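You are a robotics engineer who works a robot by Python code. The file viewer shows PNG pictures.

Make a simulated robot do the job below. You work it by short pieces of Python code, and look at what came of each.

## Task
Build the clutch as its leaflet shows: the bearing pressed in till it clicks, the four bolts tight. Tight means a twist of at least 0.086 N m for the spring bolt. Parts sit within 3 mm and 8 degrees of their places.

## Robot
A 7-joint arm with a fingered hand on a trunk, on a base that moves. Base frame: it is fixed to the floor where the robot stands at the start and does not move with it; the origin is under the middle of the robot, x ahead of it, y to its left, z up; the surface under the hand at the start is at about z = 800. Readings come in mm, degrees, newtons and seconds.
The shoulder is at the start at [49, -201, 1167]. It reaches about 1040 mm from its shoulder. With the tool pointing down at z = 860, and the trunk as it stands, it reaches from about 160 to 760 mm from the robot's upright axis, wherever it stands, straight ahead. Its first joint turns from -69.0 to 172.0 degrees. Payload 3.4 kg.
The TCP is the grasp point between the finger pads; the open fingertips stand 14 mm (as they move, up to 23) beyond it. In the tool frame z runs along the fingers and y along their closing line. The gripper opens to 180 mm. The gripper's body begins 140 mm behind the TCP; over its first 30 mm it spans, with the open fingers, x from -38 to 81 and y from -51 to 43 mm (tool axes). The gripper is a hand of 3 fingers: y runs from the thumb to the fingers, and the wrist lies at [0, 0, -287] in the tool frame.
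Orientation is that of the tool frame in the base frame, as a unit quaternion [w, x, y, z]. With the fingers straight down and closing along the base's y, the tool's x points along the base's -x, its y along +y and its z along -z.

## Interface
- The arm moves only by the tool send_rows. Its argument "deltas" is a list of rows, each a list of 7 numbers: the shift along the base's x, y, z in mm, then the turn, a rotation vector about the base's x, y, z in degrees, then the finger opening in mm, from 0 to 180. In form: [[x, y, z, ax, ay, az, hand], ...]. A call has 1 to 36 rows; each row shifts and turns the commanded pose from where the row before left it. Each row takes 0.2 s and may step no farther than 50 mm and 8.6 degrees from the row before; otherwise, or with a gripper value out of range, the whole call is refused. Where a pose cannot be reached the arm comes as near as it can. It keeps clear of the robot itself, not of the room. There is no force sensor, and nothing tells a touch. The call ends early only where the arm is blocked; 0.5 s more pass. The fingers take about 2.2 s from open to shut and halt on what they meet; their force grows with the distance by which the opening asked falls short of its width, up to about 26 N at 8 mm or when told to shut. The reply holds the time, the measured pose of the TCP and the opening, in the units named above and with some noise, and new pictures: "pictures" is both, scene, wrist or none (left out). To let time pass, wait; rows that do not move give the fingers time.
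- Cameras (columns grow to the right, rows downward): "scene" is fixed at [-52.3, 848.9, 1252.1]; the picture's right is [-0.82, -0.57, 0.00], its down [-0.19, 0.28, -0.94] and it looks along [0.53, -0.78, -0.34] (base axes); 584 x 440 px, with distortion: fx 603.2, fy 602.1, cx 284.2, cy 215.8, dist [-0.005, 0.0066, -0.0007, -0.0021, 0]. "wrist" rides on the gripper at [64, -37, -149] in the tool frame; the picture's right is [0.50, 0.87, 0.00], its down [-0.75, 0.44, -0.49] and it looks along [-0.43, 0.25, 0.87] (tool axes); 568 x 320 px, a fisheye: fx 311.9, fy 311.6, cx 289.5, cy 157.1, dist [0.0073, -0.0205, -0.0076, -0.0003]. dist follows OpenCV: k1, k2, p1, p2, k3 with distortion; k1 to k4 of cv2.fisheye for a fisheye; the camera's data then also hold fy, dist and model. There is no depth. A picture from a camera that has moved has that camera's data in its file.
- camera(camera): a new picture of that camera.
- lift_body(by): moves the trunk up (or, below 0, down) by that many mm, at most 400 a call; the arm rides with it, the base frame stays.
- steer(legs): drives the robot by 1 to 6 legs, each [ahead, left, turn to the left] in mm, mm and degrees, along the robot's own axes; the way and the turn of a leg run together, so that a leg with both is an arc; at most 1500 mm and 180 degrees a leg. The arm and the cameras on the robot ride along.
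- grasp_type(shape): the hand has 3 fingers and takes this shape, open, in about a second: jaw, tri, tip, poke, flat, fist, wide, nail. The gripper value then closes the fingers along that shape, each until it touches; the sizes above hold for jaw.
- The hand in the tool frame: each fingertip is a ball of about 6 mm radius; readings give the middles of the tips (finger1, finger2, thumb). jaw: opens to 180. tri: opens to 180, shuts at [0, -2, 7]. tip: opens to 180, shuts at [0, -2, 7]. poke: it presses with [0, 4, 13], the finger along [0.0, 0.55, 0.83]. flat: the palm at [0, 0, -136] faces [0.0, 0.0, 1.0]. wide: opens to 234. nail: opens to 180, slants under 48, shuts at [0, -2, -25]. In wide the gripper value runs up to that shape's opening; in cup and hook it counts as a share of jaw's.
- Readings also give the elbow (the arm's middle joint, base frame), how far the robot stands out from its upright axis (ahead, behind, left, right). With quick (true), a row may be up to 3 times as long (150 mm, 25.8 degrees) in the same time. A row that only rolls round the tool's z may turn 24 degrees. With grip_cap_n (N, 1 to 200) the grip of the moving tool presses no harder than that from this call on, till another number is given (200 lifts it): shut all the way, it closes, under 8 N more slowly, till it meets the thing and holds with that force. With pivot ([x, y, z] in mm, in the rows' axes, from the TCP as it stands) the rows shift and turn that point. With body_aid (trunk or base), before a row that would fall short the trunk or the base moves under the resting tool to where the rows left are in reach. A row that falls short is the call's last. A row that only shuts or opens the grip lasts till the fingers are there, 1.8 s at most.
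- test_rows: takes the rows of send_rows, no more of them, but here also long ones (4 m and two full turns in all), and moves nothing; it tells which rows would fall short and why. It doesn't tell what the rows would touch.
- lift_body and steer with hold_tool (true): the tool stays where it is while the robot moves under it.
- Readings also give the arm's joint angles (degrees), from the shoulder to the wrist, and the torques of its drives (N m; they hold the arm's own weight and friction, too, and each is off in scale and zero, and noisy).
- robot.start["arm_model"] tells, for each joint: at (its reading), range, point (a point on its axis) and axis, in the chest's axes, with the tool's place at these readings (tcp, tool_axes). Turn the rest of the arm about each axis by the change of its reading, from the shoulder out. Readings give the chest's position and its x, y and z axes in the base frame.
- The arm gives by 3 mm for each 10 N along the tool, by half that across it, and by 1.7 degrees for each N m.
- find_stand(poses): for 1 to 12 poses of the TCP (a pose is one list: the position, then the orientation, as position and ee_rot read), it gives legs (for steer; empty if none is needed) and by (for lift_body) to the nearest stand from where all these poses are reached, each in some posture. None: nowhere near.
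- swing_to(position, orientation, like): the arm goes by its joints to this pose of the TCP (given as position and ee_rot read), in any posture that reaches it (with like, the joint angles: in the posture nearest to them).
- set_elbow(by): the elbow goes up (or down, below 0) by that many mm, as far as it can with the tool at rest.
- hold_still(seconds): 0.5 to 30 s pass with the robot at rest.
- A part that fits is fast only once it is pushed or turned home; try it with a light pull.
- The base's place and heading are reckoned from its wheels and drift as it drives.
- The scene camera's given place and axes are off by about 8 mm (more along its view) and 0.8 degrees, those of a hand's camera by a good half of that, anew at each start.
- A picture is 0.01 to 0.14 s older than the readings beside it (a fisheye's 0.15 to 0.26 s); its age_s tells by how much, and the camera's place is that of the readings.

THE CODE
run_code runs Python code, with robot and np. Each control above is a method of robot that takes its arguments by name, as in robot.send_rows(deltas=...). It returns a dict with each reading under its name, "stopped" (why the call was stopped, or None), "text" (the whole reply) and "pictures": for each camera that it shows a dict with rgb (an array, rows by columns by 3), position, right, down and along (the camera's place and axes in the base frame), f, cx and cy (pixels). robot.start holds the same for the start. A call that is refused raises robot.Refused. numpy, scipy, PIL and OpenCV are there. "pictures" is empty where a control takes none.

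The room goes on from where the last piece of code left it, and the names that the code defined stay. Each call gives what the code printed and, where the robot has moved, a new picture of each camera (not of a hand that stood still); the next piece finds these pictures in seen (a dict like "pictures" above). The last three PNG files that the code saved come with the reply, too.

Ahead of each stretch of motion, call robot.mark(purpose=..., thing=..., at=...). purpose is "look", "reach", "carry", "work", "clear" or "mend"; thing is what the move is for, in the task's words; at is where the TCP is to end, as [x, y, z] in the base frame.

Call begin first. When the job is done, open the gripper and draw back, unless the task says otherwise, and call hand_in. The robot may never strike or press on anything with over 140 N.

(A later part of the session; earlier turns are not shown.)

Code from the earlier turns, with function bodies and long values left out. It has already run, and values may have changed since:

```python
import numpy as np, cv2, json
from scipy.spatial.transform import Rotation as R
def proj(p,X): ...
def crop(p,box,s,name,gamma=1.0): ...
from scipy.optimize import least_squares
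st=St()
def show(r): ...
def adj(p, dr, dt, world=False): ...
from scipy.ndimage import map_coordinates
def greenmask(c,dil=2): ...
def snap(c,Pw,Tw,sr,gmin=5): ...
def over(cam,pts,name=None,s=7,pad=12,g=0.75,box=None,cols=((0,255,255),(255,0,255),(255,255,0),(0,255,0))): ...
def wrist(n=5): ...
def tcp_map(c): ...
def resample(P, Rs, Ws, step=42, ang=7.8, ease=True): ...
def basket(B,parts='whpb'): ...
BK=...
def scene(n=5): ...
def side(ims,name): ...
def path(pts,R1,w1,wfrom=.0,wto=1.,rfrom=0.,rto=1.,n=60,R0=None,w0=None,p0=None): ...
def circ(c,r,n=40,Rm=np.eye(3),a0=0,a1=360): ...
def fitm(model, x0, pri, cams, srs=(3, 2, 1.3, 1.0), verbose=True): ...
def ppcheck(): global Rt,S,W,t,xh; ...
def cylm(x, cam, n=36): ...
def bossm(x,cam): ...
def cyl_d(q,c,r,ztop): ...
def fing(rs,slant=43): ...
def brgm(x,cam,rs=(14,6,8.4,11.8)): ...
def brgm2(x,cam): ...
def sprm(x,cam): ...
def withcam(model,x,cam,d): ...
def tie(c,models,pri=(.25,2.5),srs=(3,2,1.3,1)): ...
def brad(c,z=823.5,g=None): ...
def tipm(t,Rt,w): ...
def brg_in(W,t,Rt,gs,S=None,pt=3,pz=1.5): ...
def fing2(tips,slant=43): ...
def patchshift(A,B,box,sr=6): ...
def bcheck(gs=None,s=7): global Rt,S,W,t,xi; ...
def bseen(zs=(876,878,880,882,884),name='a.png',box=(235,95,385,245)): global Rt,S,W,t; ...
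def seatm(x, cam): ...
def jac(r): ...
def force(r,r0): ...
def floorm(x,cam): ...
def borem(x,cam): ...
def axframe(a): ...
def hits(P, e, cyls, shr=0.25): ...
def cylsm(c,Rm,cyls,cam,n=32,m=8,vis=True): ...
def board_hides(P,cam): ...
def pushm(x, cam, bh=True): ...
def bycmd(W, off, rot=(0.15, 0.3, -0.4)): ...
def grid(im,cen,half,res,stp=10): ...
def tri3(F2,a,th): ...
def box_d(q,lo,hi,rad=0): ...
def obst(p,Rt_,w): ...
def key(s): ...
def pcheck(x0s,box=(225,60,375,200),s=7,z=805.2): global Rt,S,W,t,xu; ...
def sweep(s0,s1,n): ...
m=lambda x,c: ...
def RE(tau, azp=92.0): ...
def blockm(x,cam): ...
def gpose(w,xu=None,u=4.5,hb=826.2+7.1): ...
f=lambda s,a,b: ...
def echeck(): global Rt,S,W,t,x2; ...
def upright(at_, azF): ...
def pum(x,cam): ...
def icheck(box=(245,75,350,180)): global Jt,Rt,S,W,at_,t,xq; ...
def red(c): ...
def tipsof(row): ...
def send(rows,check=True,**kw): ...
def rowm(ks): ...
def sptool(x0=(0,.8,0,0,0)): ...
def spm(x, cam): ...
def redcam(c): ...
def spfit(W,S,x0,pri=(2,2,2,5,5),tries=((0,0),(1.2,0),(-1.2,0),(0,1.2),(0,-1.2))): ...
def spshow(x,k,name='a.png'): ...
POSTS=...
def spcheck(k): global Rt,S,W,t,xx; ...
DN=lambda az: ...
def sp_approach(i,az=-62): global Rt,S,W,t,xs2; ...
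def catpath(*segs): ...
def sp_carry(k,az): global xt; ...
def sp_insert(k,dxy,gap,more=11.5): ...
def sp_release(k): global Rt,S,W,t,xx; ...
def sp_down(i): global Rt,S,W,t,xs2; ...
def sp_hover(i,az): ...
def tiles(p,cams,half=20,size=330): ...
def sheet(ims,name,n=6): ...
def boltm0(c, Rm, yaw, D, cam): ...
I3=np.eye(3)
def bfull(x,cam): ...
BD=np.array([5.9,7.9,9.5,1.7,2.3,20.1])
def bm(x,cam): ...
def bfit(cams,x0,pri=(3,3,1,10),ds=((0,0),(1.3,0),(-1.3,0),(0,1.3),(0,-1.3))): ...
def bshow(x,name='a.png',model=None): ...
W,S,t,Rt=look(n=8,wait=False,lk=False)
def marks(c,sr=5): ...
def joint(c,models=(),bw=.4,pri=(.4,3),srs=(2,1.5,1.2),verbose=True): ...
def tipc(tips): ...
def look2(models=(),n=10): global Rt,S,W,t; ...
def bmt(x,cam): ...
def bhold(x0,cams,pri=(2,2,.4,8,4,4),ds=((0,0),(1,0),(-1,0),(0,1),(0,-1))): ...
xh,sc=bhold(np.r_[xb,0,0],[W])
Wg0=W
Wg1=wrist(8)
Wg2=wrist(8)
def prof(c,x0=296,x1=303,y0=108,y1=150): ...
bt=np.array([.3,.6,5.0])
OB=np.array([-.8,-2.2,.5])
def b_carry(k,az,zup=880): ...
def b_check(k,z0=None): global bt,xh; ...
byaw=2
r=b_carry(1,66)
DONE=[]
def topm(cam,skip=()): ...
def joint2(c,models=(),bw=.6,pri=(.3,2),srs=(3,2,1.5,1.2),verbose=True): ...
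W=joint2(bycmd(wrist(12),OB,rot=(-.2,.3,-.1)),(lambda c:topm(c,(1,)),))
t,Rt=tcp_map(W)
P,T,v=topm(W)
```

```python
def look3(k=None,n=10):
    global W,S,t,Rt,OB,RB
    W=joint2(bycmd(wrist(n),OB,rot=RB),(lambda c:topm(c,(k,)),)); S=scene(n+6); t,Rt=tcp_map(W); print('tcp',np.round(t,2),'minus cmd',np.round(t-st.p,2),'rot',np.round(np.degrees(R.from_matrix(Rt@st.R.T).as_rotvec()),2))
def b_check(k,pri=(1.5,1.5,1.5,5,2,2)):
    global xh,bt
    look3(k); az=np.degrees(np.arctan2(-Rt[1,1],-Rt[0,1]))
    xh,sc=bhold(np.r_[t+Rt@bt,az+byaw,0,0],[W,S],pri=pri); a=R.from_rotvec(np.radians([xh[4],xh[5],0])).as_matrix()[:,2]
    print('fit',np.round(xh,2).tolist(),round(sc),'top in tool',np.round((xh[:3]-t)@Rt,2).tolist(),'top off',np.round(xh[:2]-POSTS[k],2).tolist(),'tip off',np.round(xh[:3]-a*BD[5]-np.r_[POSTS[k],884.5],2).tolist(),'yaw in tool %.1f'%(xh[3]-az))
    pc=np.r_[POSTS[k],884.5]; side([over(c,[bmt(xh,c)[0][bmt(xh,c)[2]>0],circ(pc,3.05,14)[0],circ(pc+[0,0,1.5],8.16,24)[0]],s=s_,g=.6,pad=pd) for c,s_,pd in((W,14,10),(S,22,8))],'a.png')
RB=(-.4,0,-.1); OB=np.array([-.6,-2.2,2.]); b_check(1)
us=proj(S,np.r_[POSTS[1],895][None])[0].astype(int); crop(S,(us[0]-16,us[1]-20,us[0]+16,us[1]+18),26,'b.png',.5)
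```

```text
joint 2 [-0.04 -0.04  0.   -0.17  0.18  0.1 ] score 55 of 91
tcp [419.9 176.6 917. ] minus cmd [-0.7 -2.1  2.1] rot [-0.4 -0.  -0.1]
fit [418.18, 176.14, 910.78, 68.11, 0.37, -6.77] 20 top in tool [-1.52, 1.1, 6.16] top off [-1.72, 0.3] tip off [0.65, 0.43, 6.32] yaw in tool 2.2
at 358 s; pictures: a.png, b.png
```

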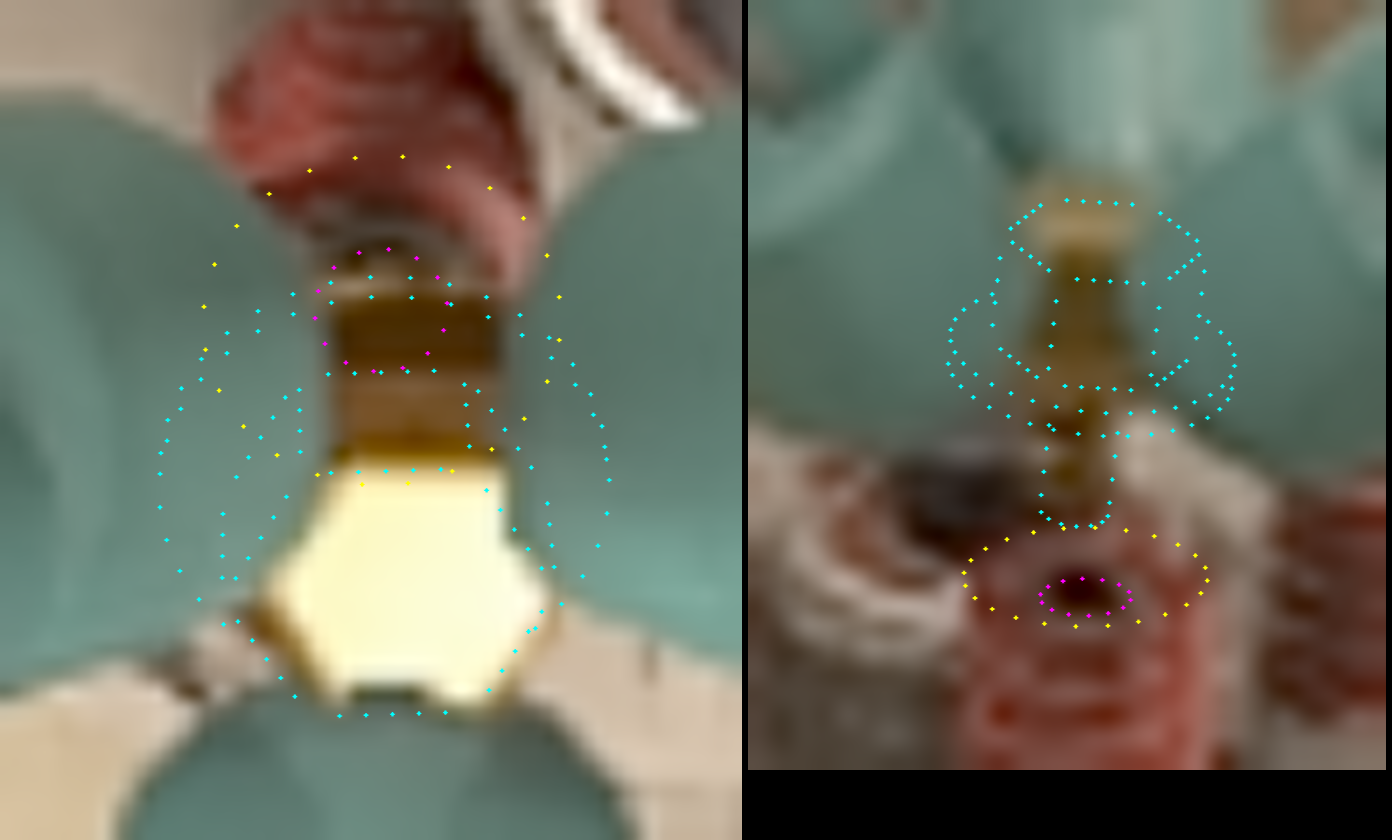

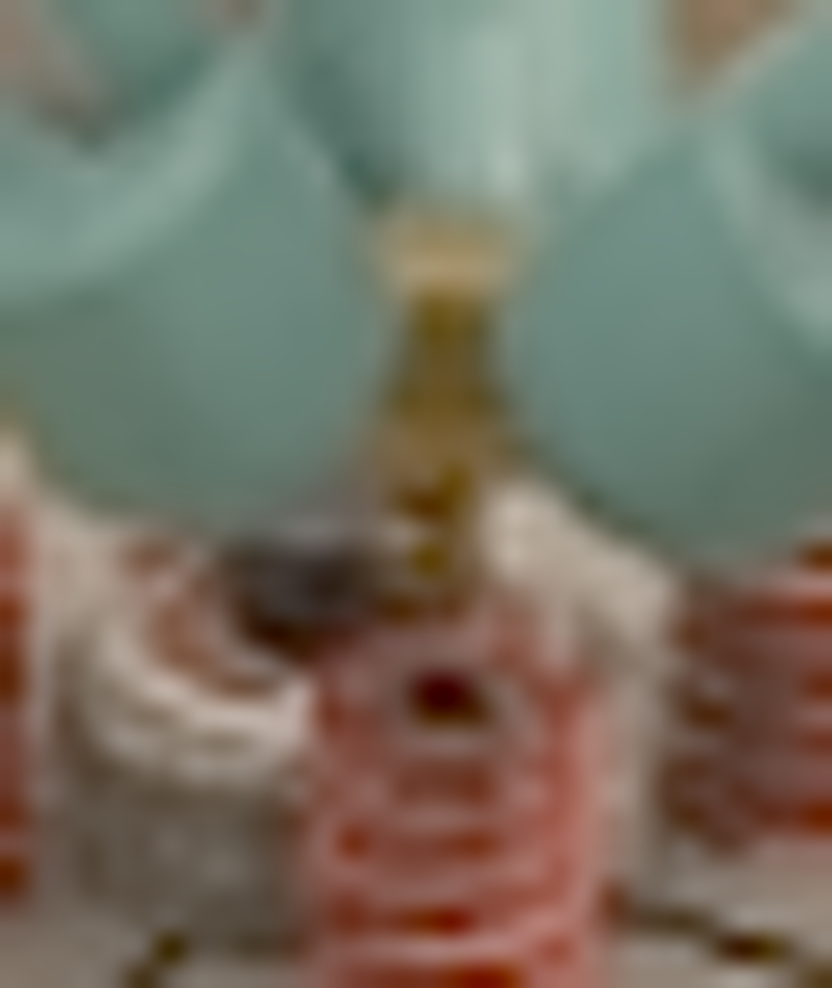

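```python
def avg(n=3):
    rs=[robot.hold_still(seconds=.5) for _ in range(n)]; r=dict(rs[-1]); r['joint torques']=np.mean([x['joint torques'] for x in rs],0).tolist(); st.last=r; return r
def edge_row(c):
    p=prof(c); g_=np.diff(p); j=g_[15:30].argmax()+15; return 108+j+.5+.5*(g_[j-1]-g_[j+1])/(g_[j-1]-2*g_[j]+g_[j+1])
bt=np.array([-.3,.7,4.2]); r0=st.last; print(edge_row(W))
r=send([[-.3,-.4,-4,0,0,0,0],[0,0,-2.5,0,0,0,0],[0,0,-2,0,0,0,0],[0,0,-2,0,0,0,0]],pictures='none'); force(r,r0); print(r['fingertips'])
b_check(1,pri=(1,1,.7,5,.7,.7)); print(edge_row(W))
def sview(k,name='b.png'): us=proj(S,np.r_[POSTS[k],893][None])[0].astype(int); return crop(S,(us[0]-16,us[1]-18,us[0]+16,us[1]+18),22,name,.5)
sview(1);
```

```text
130.02427304438825
t 359.6 pos [419.8, 174.5, 909.4] dp [-0.5 -3.8  5. ] dR [-0.4 -0.1 -0.2] w 8.3 q [ 106.   16.  -96.  108.   98.  -84. -154.]  
force on the work [ 0.3  0.6 -0.2] d torque [0.02, -0.14, 0.04, -0.08, -0.04, 0.19, 0.01]
[[9.2, 7.5, 7.4], [-8.3, 5.6, 6.6], [0.3, -9.9, 7.3]]
joint 2 [-0.09  0.11 -0.11  0.52  0.75 -0.63] score 56 of 86
tcp [419.9 176.8 905.9] minus cmd [-0.4 -1.6  1.5] rot [-0.5  0.1 -0.2]
fit [419.13, 176.45, 901.83, 66.71, 0.16, -6.91] 22 top in tool [-0.64, 0.59, 4.09] top off [-0.77, 0.61] tip off [1.65, 0.66, -2.63] yaw in tool 0.9
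130.00658048289677
at 360 s; pictures: scene, wrist, a.png, b.png
```

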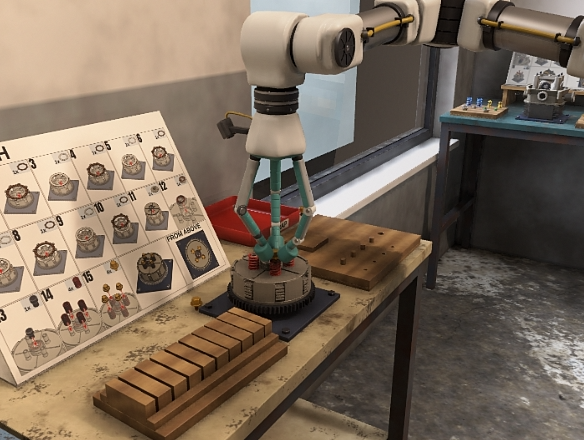

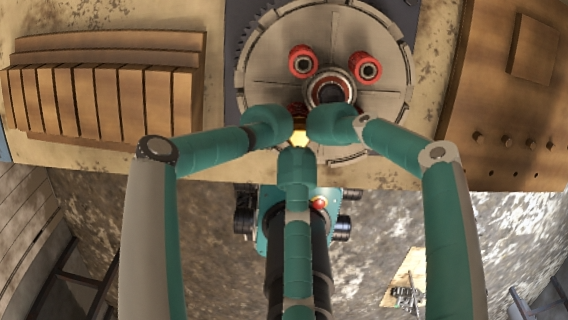

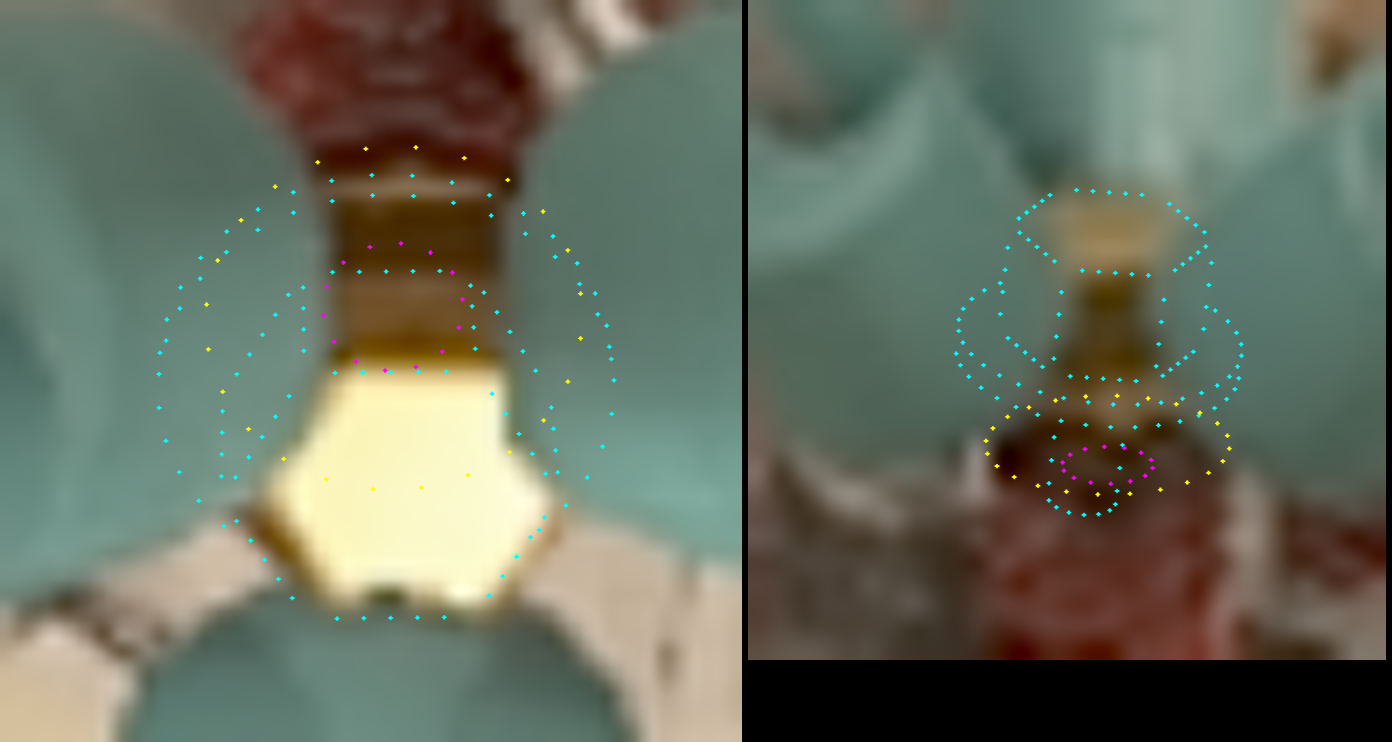

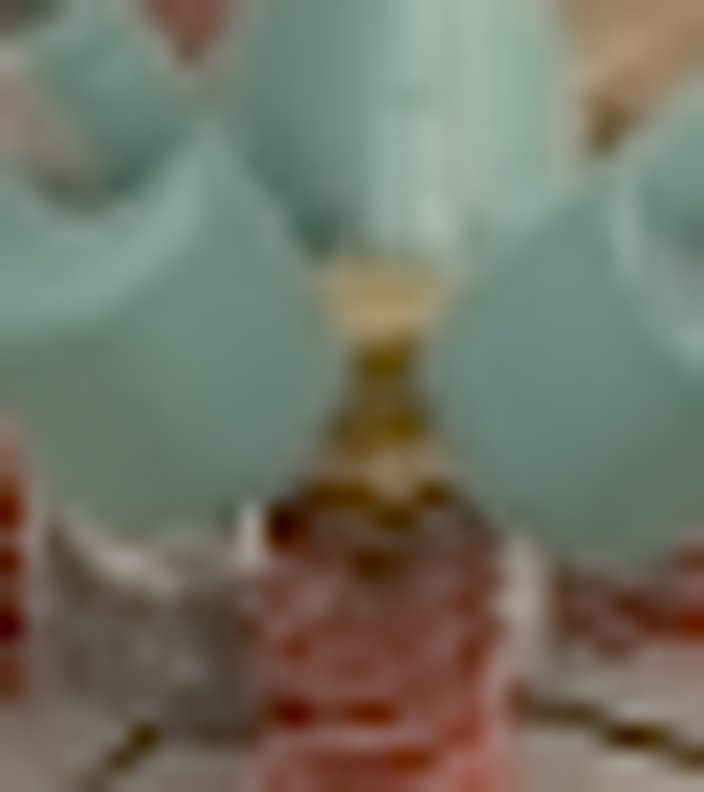

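```python
def flange_row(c):
    p=prof(c); return p
rA=r
for i in range(3):
    r=send([[0,-.15 if i==0 else 0,-2,0,0,0,0]],pictures='none'); F=force(r,r0); Wn=wrist(4); print('edge',edge_row(Wn),r['fingertips'])
    if F[2]<-2.5 or abs(edge_row(Wn)-130)>.5: break
b_check(1,pri=(1,1,.7,5,.7,.7)); sview(1);
```

```text
t 360.2 pos [419.3, 174.0, 908.7] dp [-1.  -4.2  6.3] dR [-0.4 -0.1 -0.2] w 8.3 q [ 106.   16.  -96.  109.   97.  -84. -154.]  
force on the work [-1.3 -1.1  0.4] d torque [-0.22, 0.25, -0.14, -0.03, 0.53, -0.26, -0.09]
edge 128.6072072072072 [[9.4, 5.3, 6.8], [-8.3, 5.6, 6.6], [0.3, -9.9, 7.3]]
joint 2 [-0.04 -0.09 -0.13 -0.41  0.62 -0.66] score 55 of 85
tcp [419.5 176.7 903.6] minus cmd [-0.8 -1.5  1.2] rot [-0.4 -0.1 -0.2]
fit [419.75, 174.8, 899.58, 65.88, -0.07, -6.29] 18 top in tool [0.9, 1.58, 4.06] top off [-0.15, -1.04] tip off [2.05, -1.07, -4.89] yaw in tool 0.1
at 360 s; pictures: scene, wrist, a.png, b.png
```

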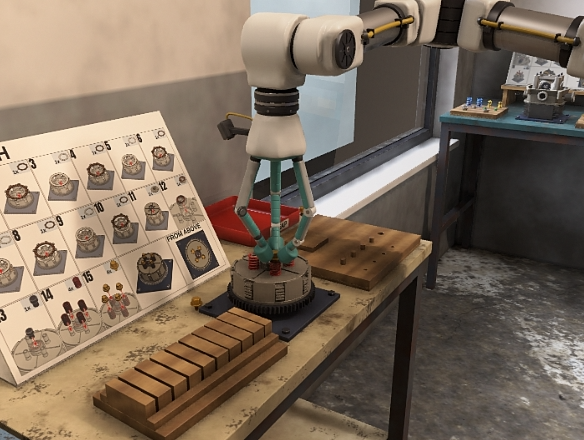

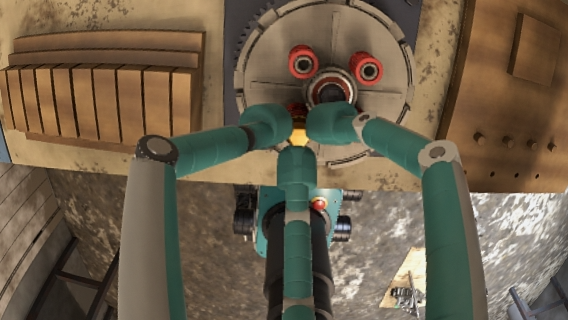

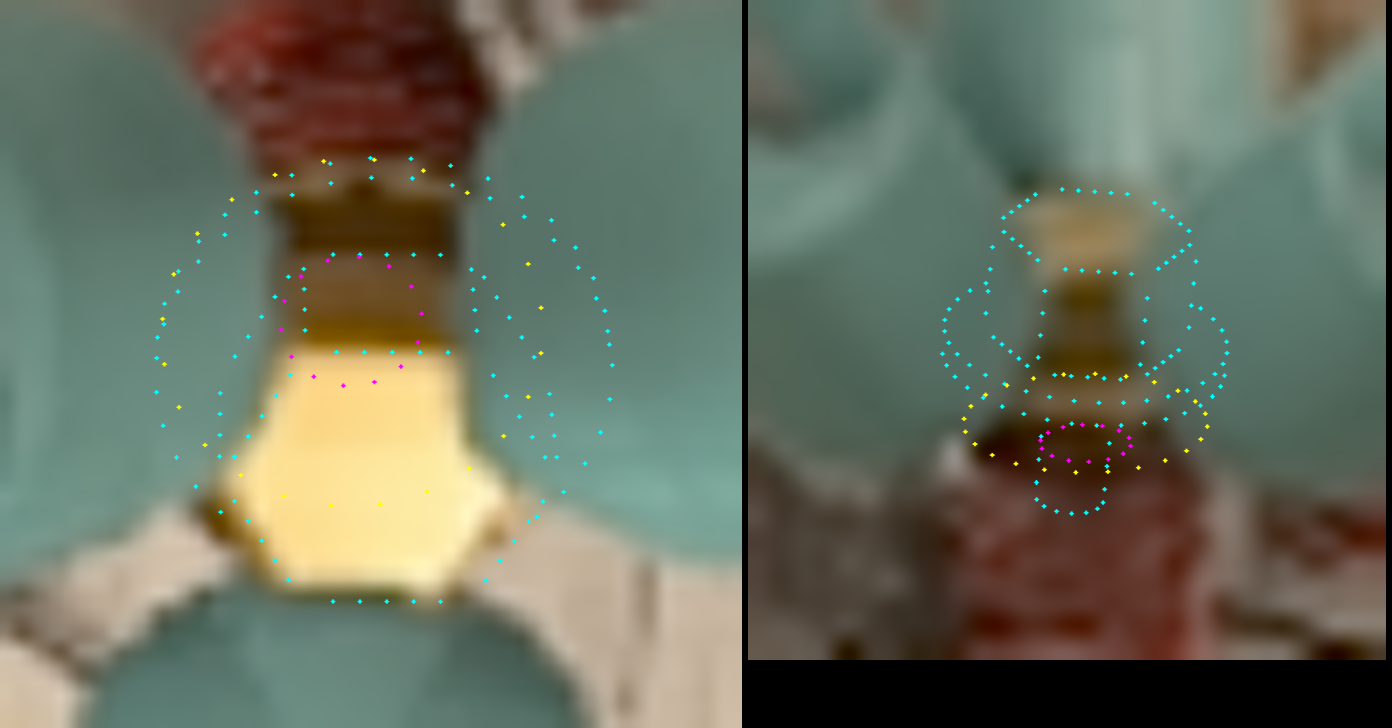

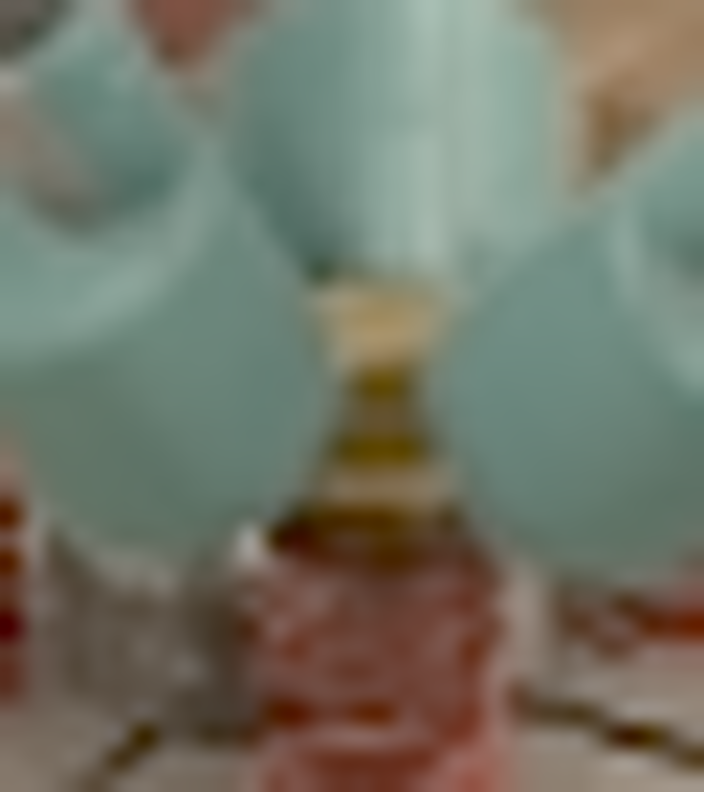

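```python
rB=r; Wn0=W; Sn0=S
r=send([[.2,0,-2,0,0,0,0]],pictures='none'); r=avg(2); F=force(r,r0); print(r['fingertips'],r['width'])
b_check(1,pri=(1,1,.7,5,.7,.7)); print('edge',edge_row(W))
def vprof(S,k):
    u=proj(S,np.array([[*POSTS[k],z] for z in np.arange(910,875,-.25)])); a=S['rgb'].astype(float); return np.stack([map_coordinates(a[...,c],[u[:,1],u[:,0]],order=1) for c in range(3)],1)
im=sview(1,None); S_=S; S=Sn0; im0=sview(1,None); S=S_; side([im0,im],'b.png')
```

```text
t 361.0 pos [419.5, 174.3, 908.2] dp [-1.  -3.9  7.8] dR [-0.4 -0.1 -0.2] w 9.5 q [ 106.   16.  -97.  108.   98.  -84. -154.]  
force on the work [-1.2  0.1 -2.4] d torque [-1.26, -0.37, -1.13, 0.63, 0.59, 0.15, -0.05]
[[9.4, 5.3, 6.8], [-8.0, 5.5, 6.8], [0.3, -9.9, 7.3]] 9.0
joint 2 [-0.12  0.06  0.02 -0.05  1.42  0.81] score 48 of 88
tcp [419.7 177.  903.3] minus cmd [-0.8 -1.1  2.9] rot [-0.5  0.1 -0.1]
fit [419.71, 176.66, 900.21, 63.36, -0.02, -5.1] 16 top in tool [0.12, 0.32, 3.11] top off [-0.19, 0.82] tip off [1.6, 0.81, -4.31] yaw in tool -2.6
edge 129.26300577340035
at 362 s; pictures: scene, wrist, a.png, b.png
```

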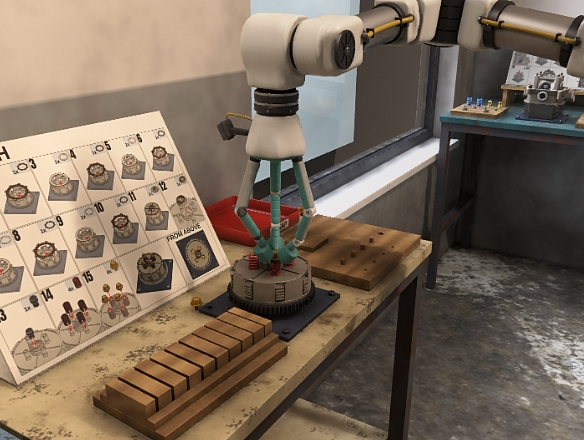

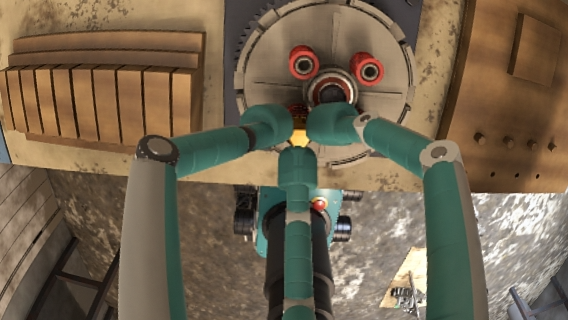

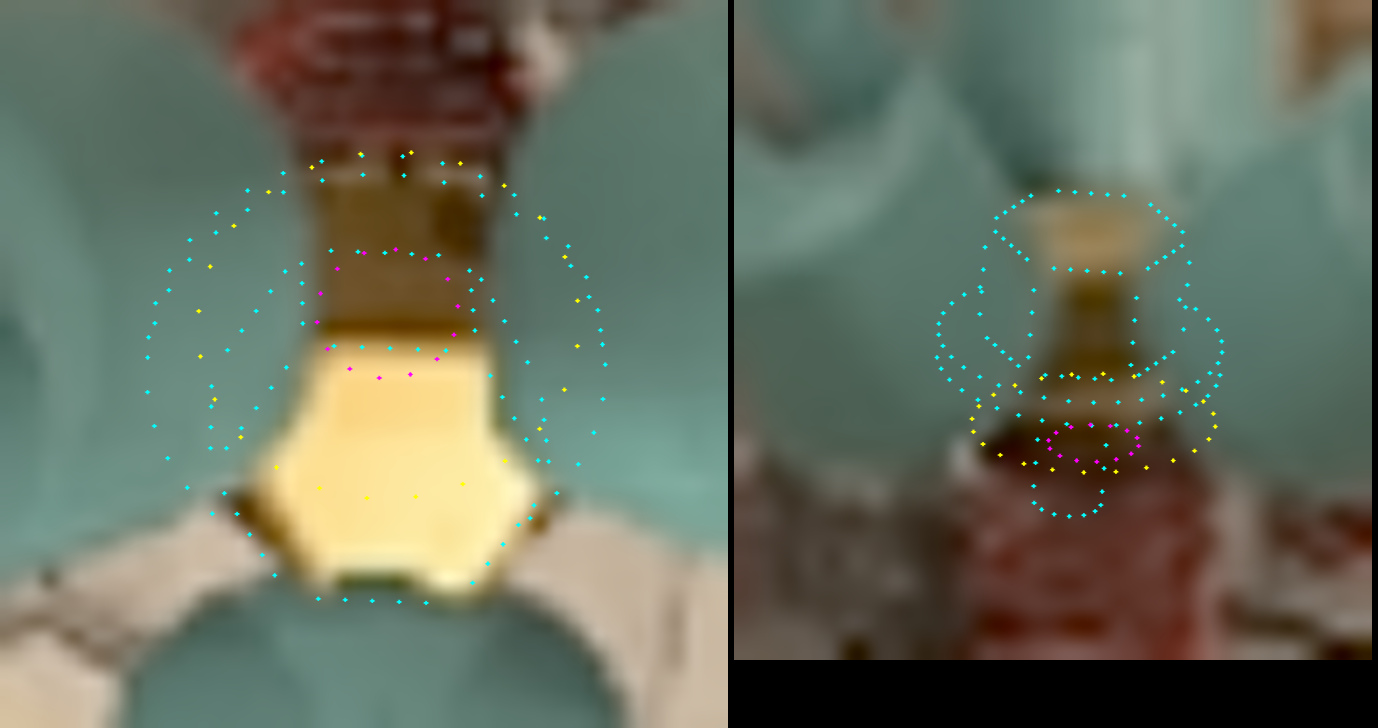

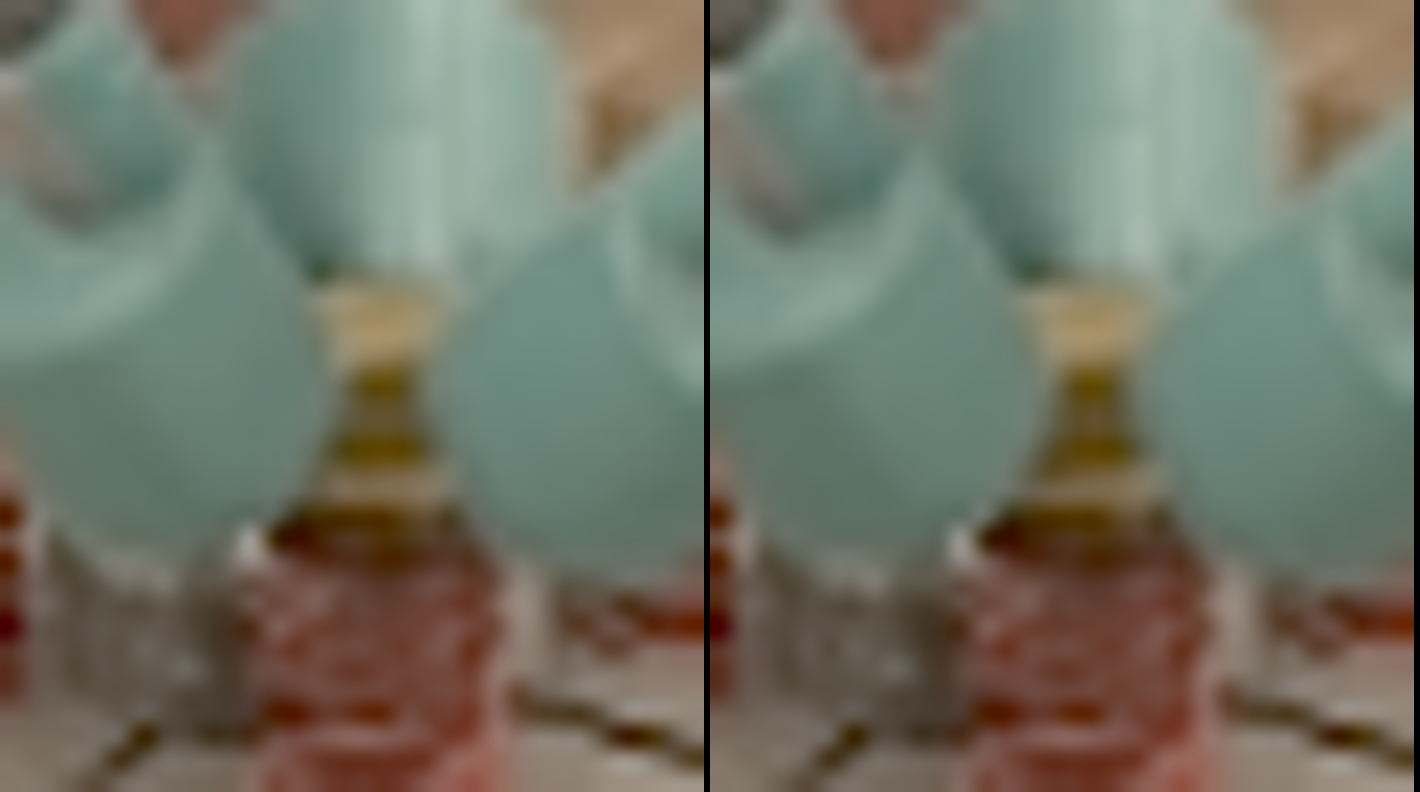

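```python
def roll(deg,dz=0,w=None,step=22,dxy=(0,0),**kw):
    # clockwise seen from above for deg>0
    n=max(1,int(np.ceil(abs(deg)/step))); wt=np.ones(n) if n<4 else np.r_[.5,np.ones(n-1),.5]; wt/=wt.sum(); z=st.R[:,2]; w=st.w if w is None else w
    rows=[[*(np.r_[dxy,dz]*f).tolist(),*(z*deg*f).tolist(),w] for f in wt]
    return send(rows,check=False,pictures='none',**kw)
robot.mark(purpose='work',thing='spring bolt',at=st.p.tolist())
try: r=roll(160,-.5,dxy=(.4,-.5))
except robot.Refused as e: print('refused',e)
r=avg(2); force(r,r0); print(r['fingertips'],r['width'],r['joint torques'][6])
RB=(.4,.3,-.1); OB=np.array([-1.7,-2,2.]); b_check(1,pri=(1,1,1.5,10,.7,.7)); print('edge',edge_row(W)); sview(1);
```

```text
t 364.2 pos [420.5, 175.2, 906.9] dp [-0.4 -2.5  7. ] dR [ 0.4  0.1 -0. ] w 8.8 q [ 115.   15. -106.  108.  104.  -74.    3.]  
force on the work [-0.6 -0.6 -4.4] d torque [-2.11, 0.14, -2.0, -0.09, 0.94, 0.07, -0.05]
[[8.1, 6.0, 6.8], [-9.3, 4.7, 6.5], [0.3, -9.9, 7.3]] 9.1 -0.08
joint 41 [ 0.12 -0.11  0.12  0.48 -0.91  1.16] score 48 of 76
tcp [419.9 175.2 903.3] minus cmd [-1.  -2.4  3.4] rot [0.5 0.2 0. ]
fit [420.48, 176.85, 897.71, -90.22, -0.08, -4.71] 12 top in tool [-0.41, 1.62, 5.57] top off [0.58, 1.01] tip off [2.23, 0.98, -6.82] yaw in tool 3.8
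edge 128.55940123454067
at 365 s; pictures: scene, wrist, a.png, b.png
```

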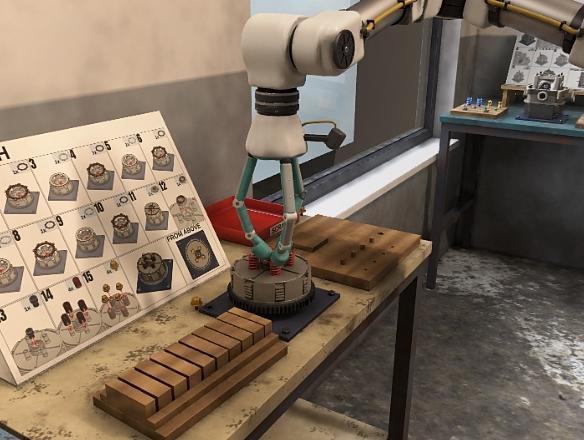

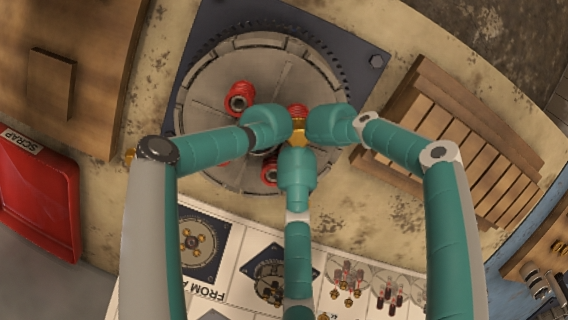

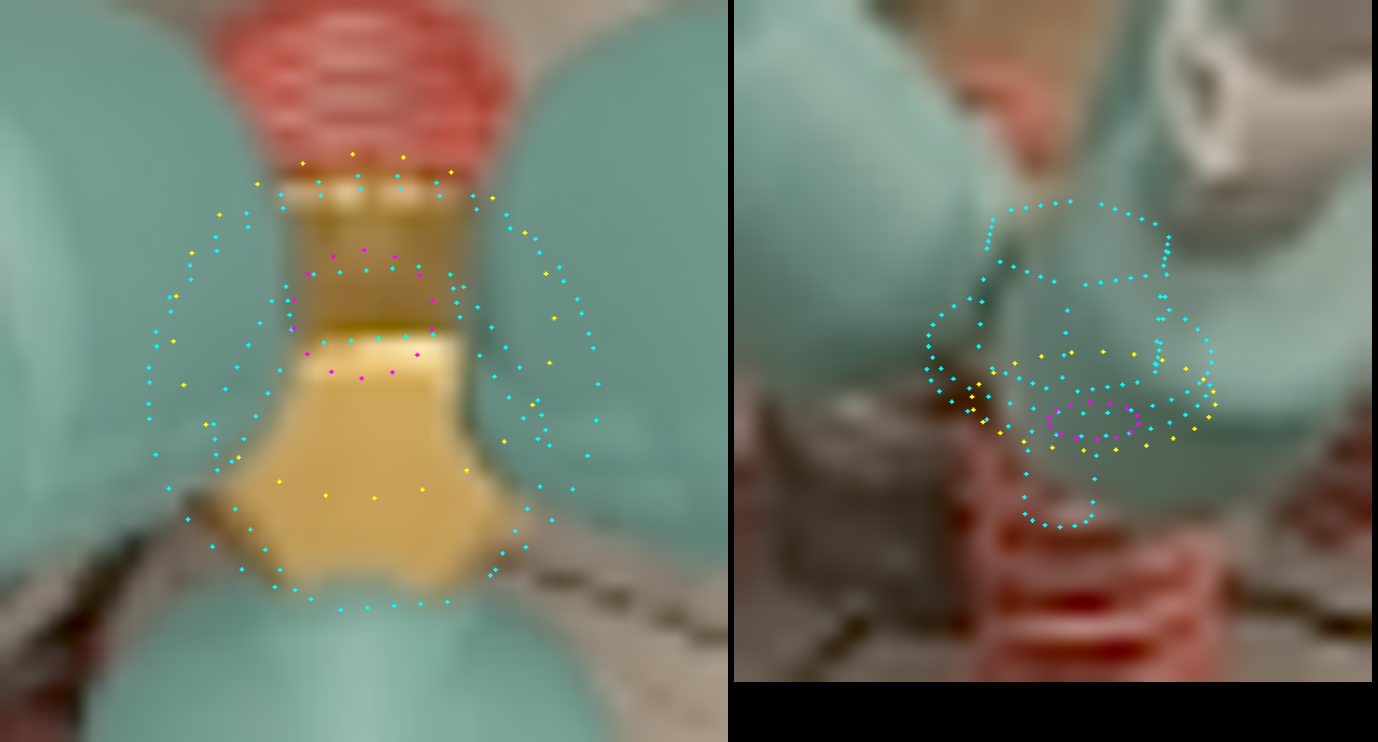

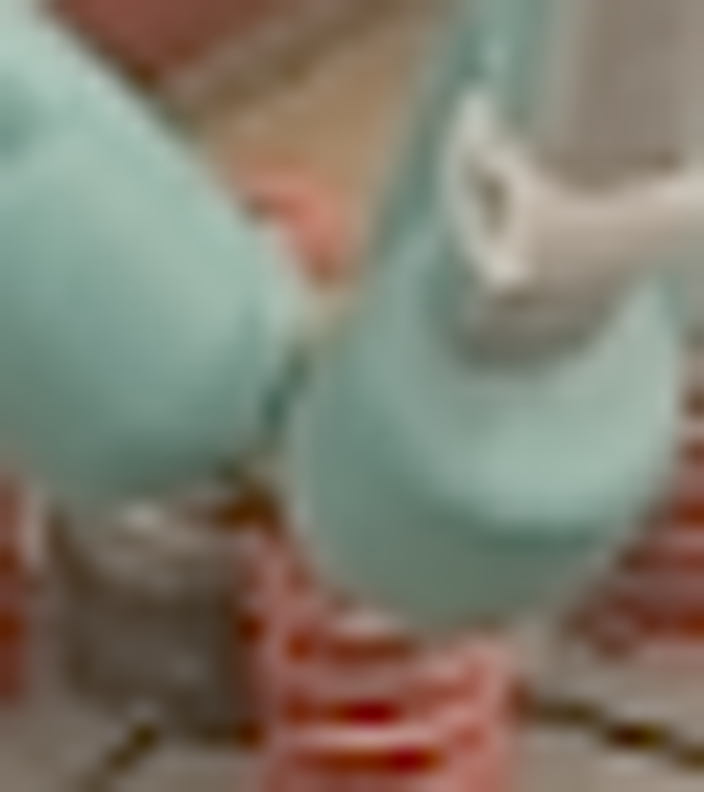

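```python
r=roll(158,0); r=avg(2); force(r,r0); print(r['fingertips'],r['width'],r['joint torques'][6])
RB=(0,-.2,-.1); OB=np.array([-1.,-1.5,2.8]); b_check(1,pri=(1,1,1.5,10,.7,.7)); print('edge',edge_row(W))
im=sview(1,None); S_=S; S=Sn0; im0=sview(1,None); S=S_; side([im0,im],'b.png')
```

```text
t 367.6 pos [420.6, 174.3, 906.5] dp [-0.3 -3.4  6.6] dR [-0.2 -0.5 -0.2] w 8.9 q [ 129.    7. -120.  108.  117.  -59.  156.]  
force on the work [ 4.9 -1.5 -6.8] d torque [-2.51, 2.01, -3.3, -2.19, 0.17, 0.03, -0.01]
[[8.3, 7.0, 7.1], [-9.3, 4.7, 6.5], [0.3, -9.9, 7.3]] 9.0 -0.04
joint 8 [-0.1  -0.34 -0.18 -0.82  0.75 -0.02] score 53 of 85
tcp [419.8 176.8 902.5] minus cmd [-1.1 -0.9  2.6] rot [-0.1 -0.5 -0.3]
fit [420.07, 175.03, 898.44, 108.01, 0.2, 0.03] 11 top in tool [-0.38, 1.73, 4.08] top off [0.17, -0.81] tip off [0.16, -0.74, -6.16] yaw in tool 0.3
edge 130.1197661175853
at 369 s; pictures: scene, wrist, a.png, b.png
```

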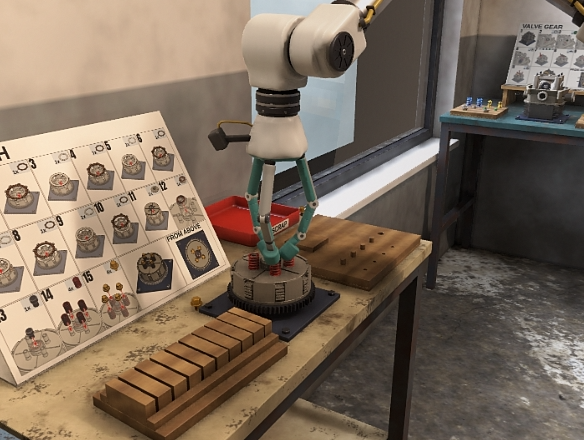

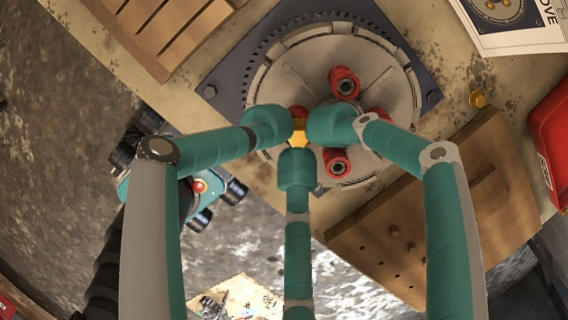

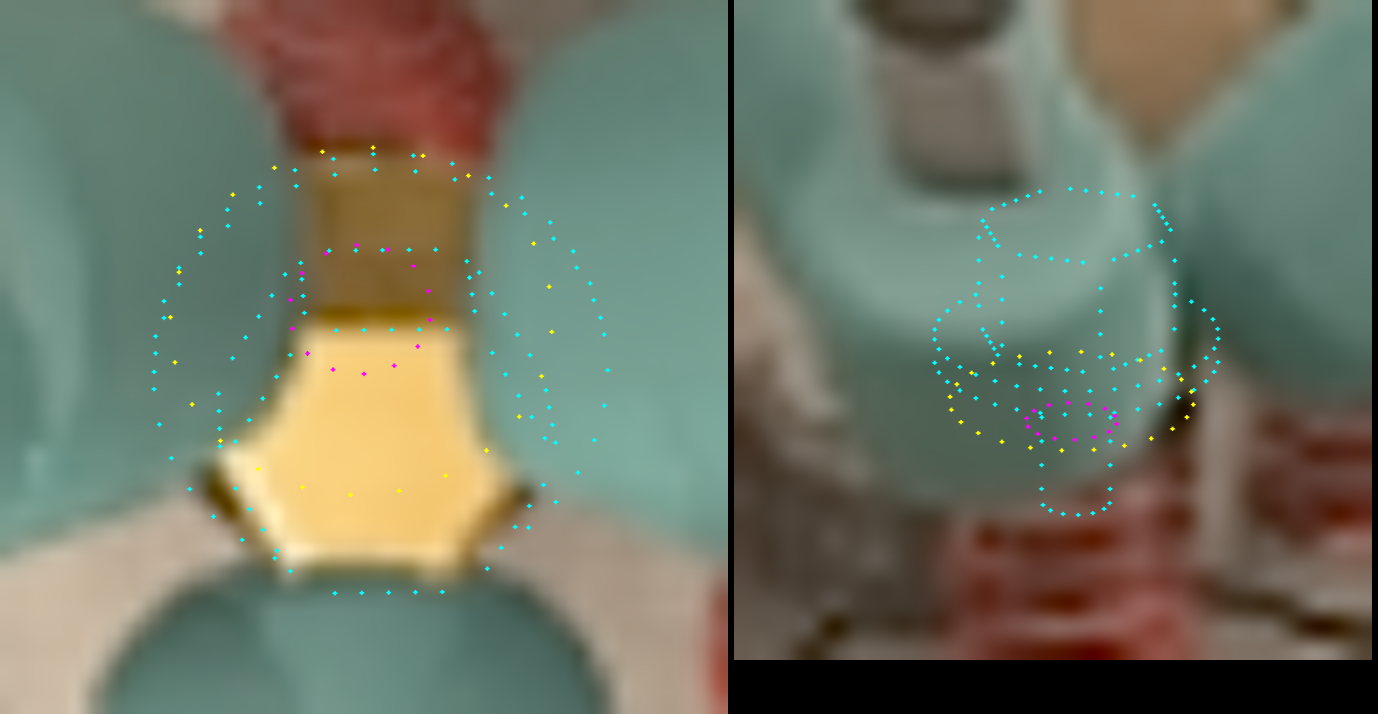

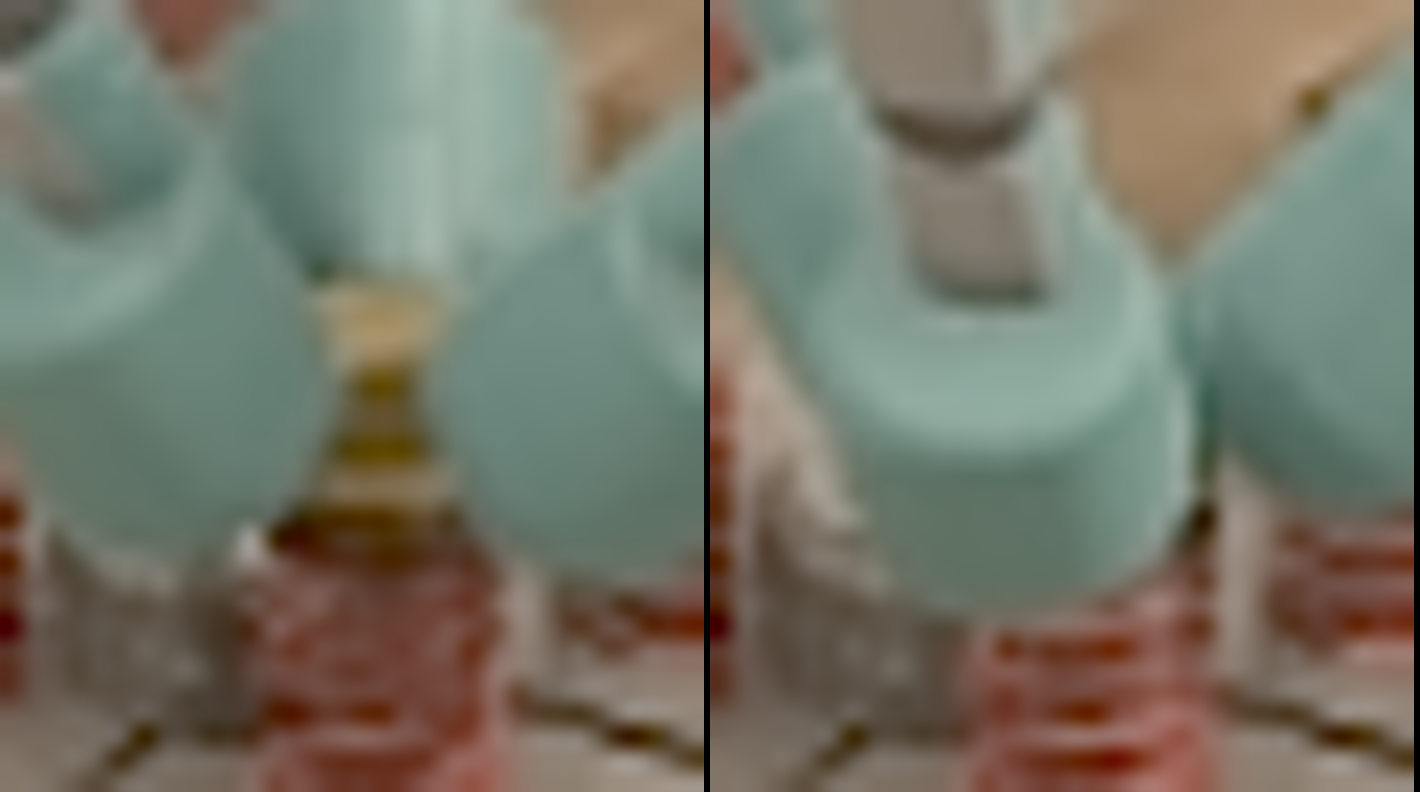

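```python
r=send([[0,0,1.2,0,0,0,17],[0,0,0,0,0,0,17]],pictures='none'); print(r['width'],r['fingertips'])
r=roll(-300,0,step=23.5); print(r['width'],r['fingertips'])
RB=(-.4,0,-.1); OB=np.array([-.7,-1.8,1.3]); look3(1)
def b_free(k,z0,yaw0,show_=True):
    m=lambda x,c: boltm0(x[:3],I3,x[3],BD,c)
    def m2(x,c):
        P,T,v=m(x,c); return P,T,v*(P[:,2]>x[2]-BD[1]-BD[3]-.1)
    x,sc=max((fitm(m2,[*POSTS[k],z0+dz,yaw0+dy],[.5,.5,2,15],[W,S],srs=(2.2,1.6,1.2,1),verbose=False) for dz in(-1,0,1) for dy in(-20,0,20)),key=lambda o:o[1])
    az=np.degrees(np.arctan2(-Rt[1,1],-Rt[0,1])); print('bolt',np.round(x,2).tolist(),round(sc),'top in tool',np.round((x[:3]-t)@Rt,2).tolist(),'flats off fingers %.1f'%((x[3]-az+30)%60-30))
    if show_: side([over(c,[m2(x,c)[0][m2(x,c)[2]>0]],s=s_,g=.6,pad=pd) for c,s_,pd in((W,14,10),(S,22,8))],'a.png')
    return x
xf=b_free(1,899,48)
im=sview(1,None); S_=S; S=Sn0; im0=sview(1,None); S=S_; side([im0,im],'b.png'); Sq1=S
```

```text
t 369.5 pos [420.3, 173.8, 906.9] dp [-0.6 -3.9  5.8] dR [ 0.2 -0.6 -0.3] w 16.0 q [ 129.    7. -121.  108.  117.  -59.  156.]  
16.0 [[11.6, 9.8, 7.2], [-11.7, 6.1, 6.9], [0.2, -12.8, 6.7]]
t 373.5 pos [420.6, 175.6, 904.5] dp [-0.3 -2.1  3.4] dR [-0.3 -0.1 -0.2] w 18.6 q [ 108.   16.  -98.  109.   99.  -83. -136.]  
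18.6 [[13.1, 8.1, 6.8], [-12.8, 6.5, 7.1], [0.0, -14.7, 7.7]]
joint 20 [ 0.12 -0.04 -0.08  0.47 -0.14 -1.2 ] score 41 of 83
tcp [420.8 176.2 901.2] minus cmd [-0.1 -1.5  0.1] rot [-0.3 -0.  -0.2]
bolt [419.77, 176.03, 898.88, 47.46] 46 top in tool [-0.72, 0.81, 2.26] flats off fingers -0.4
at 373 s; pictures: scene, wrist, a.png, b.png
```

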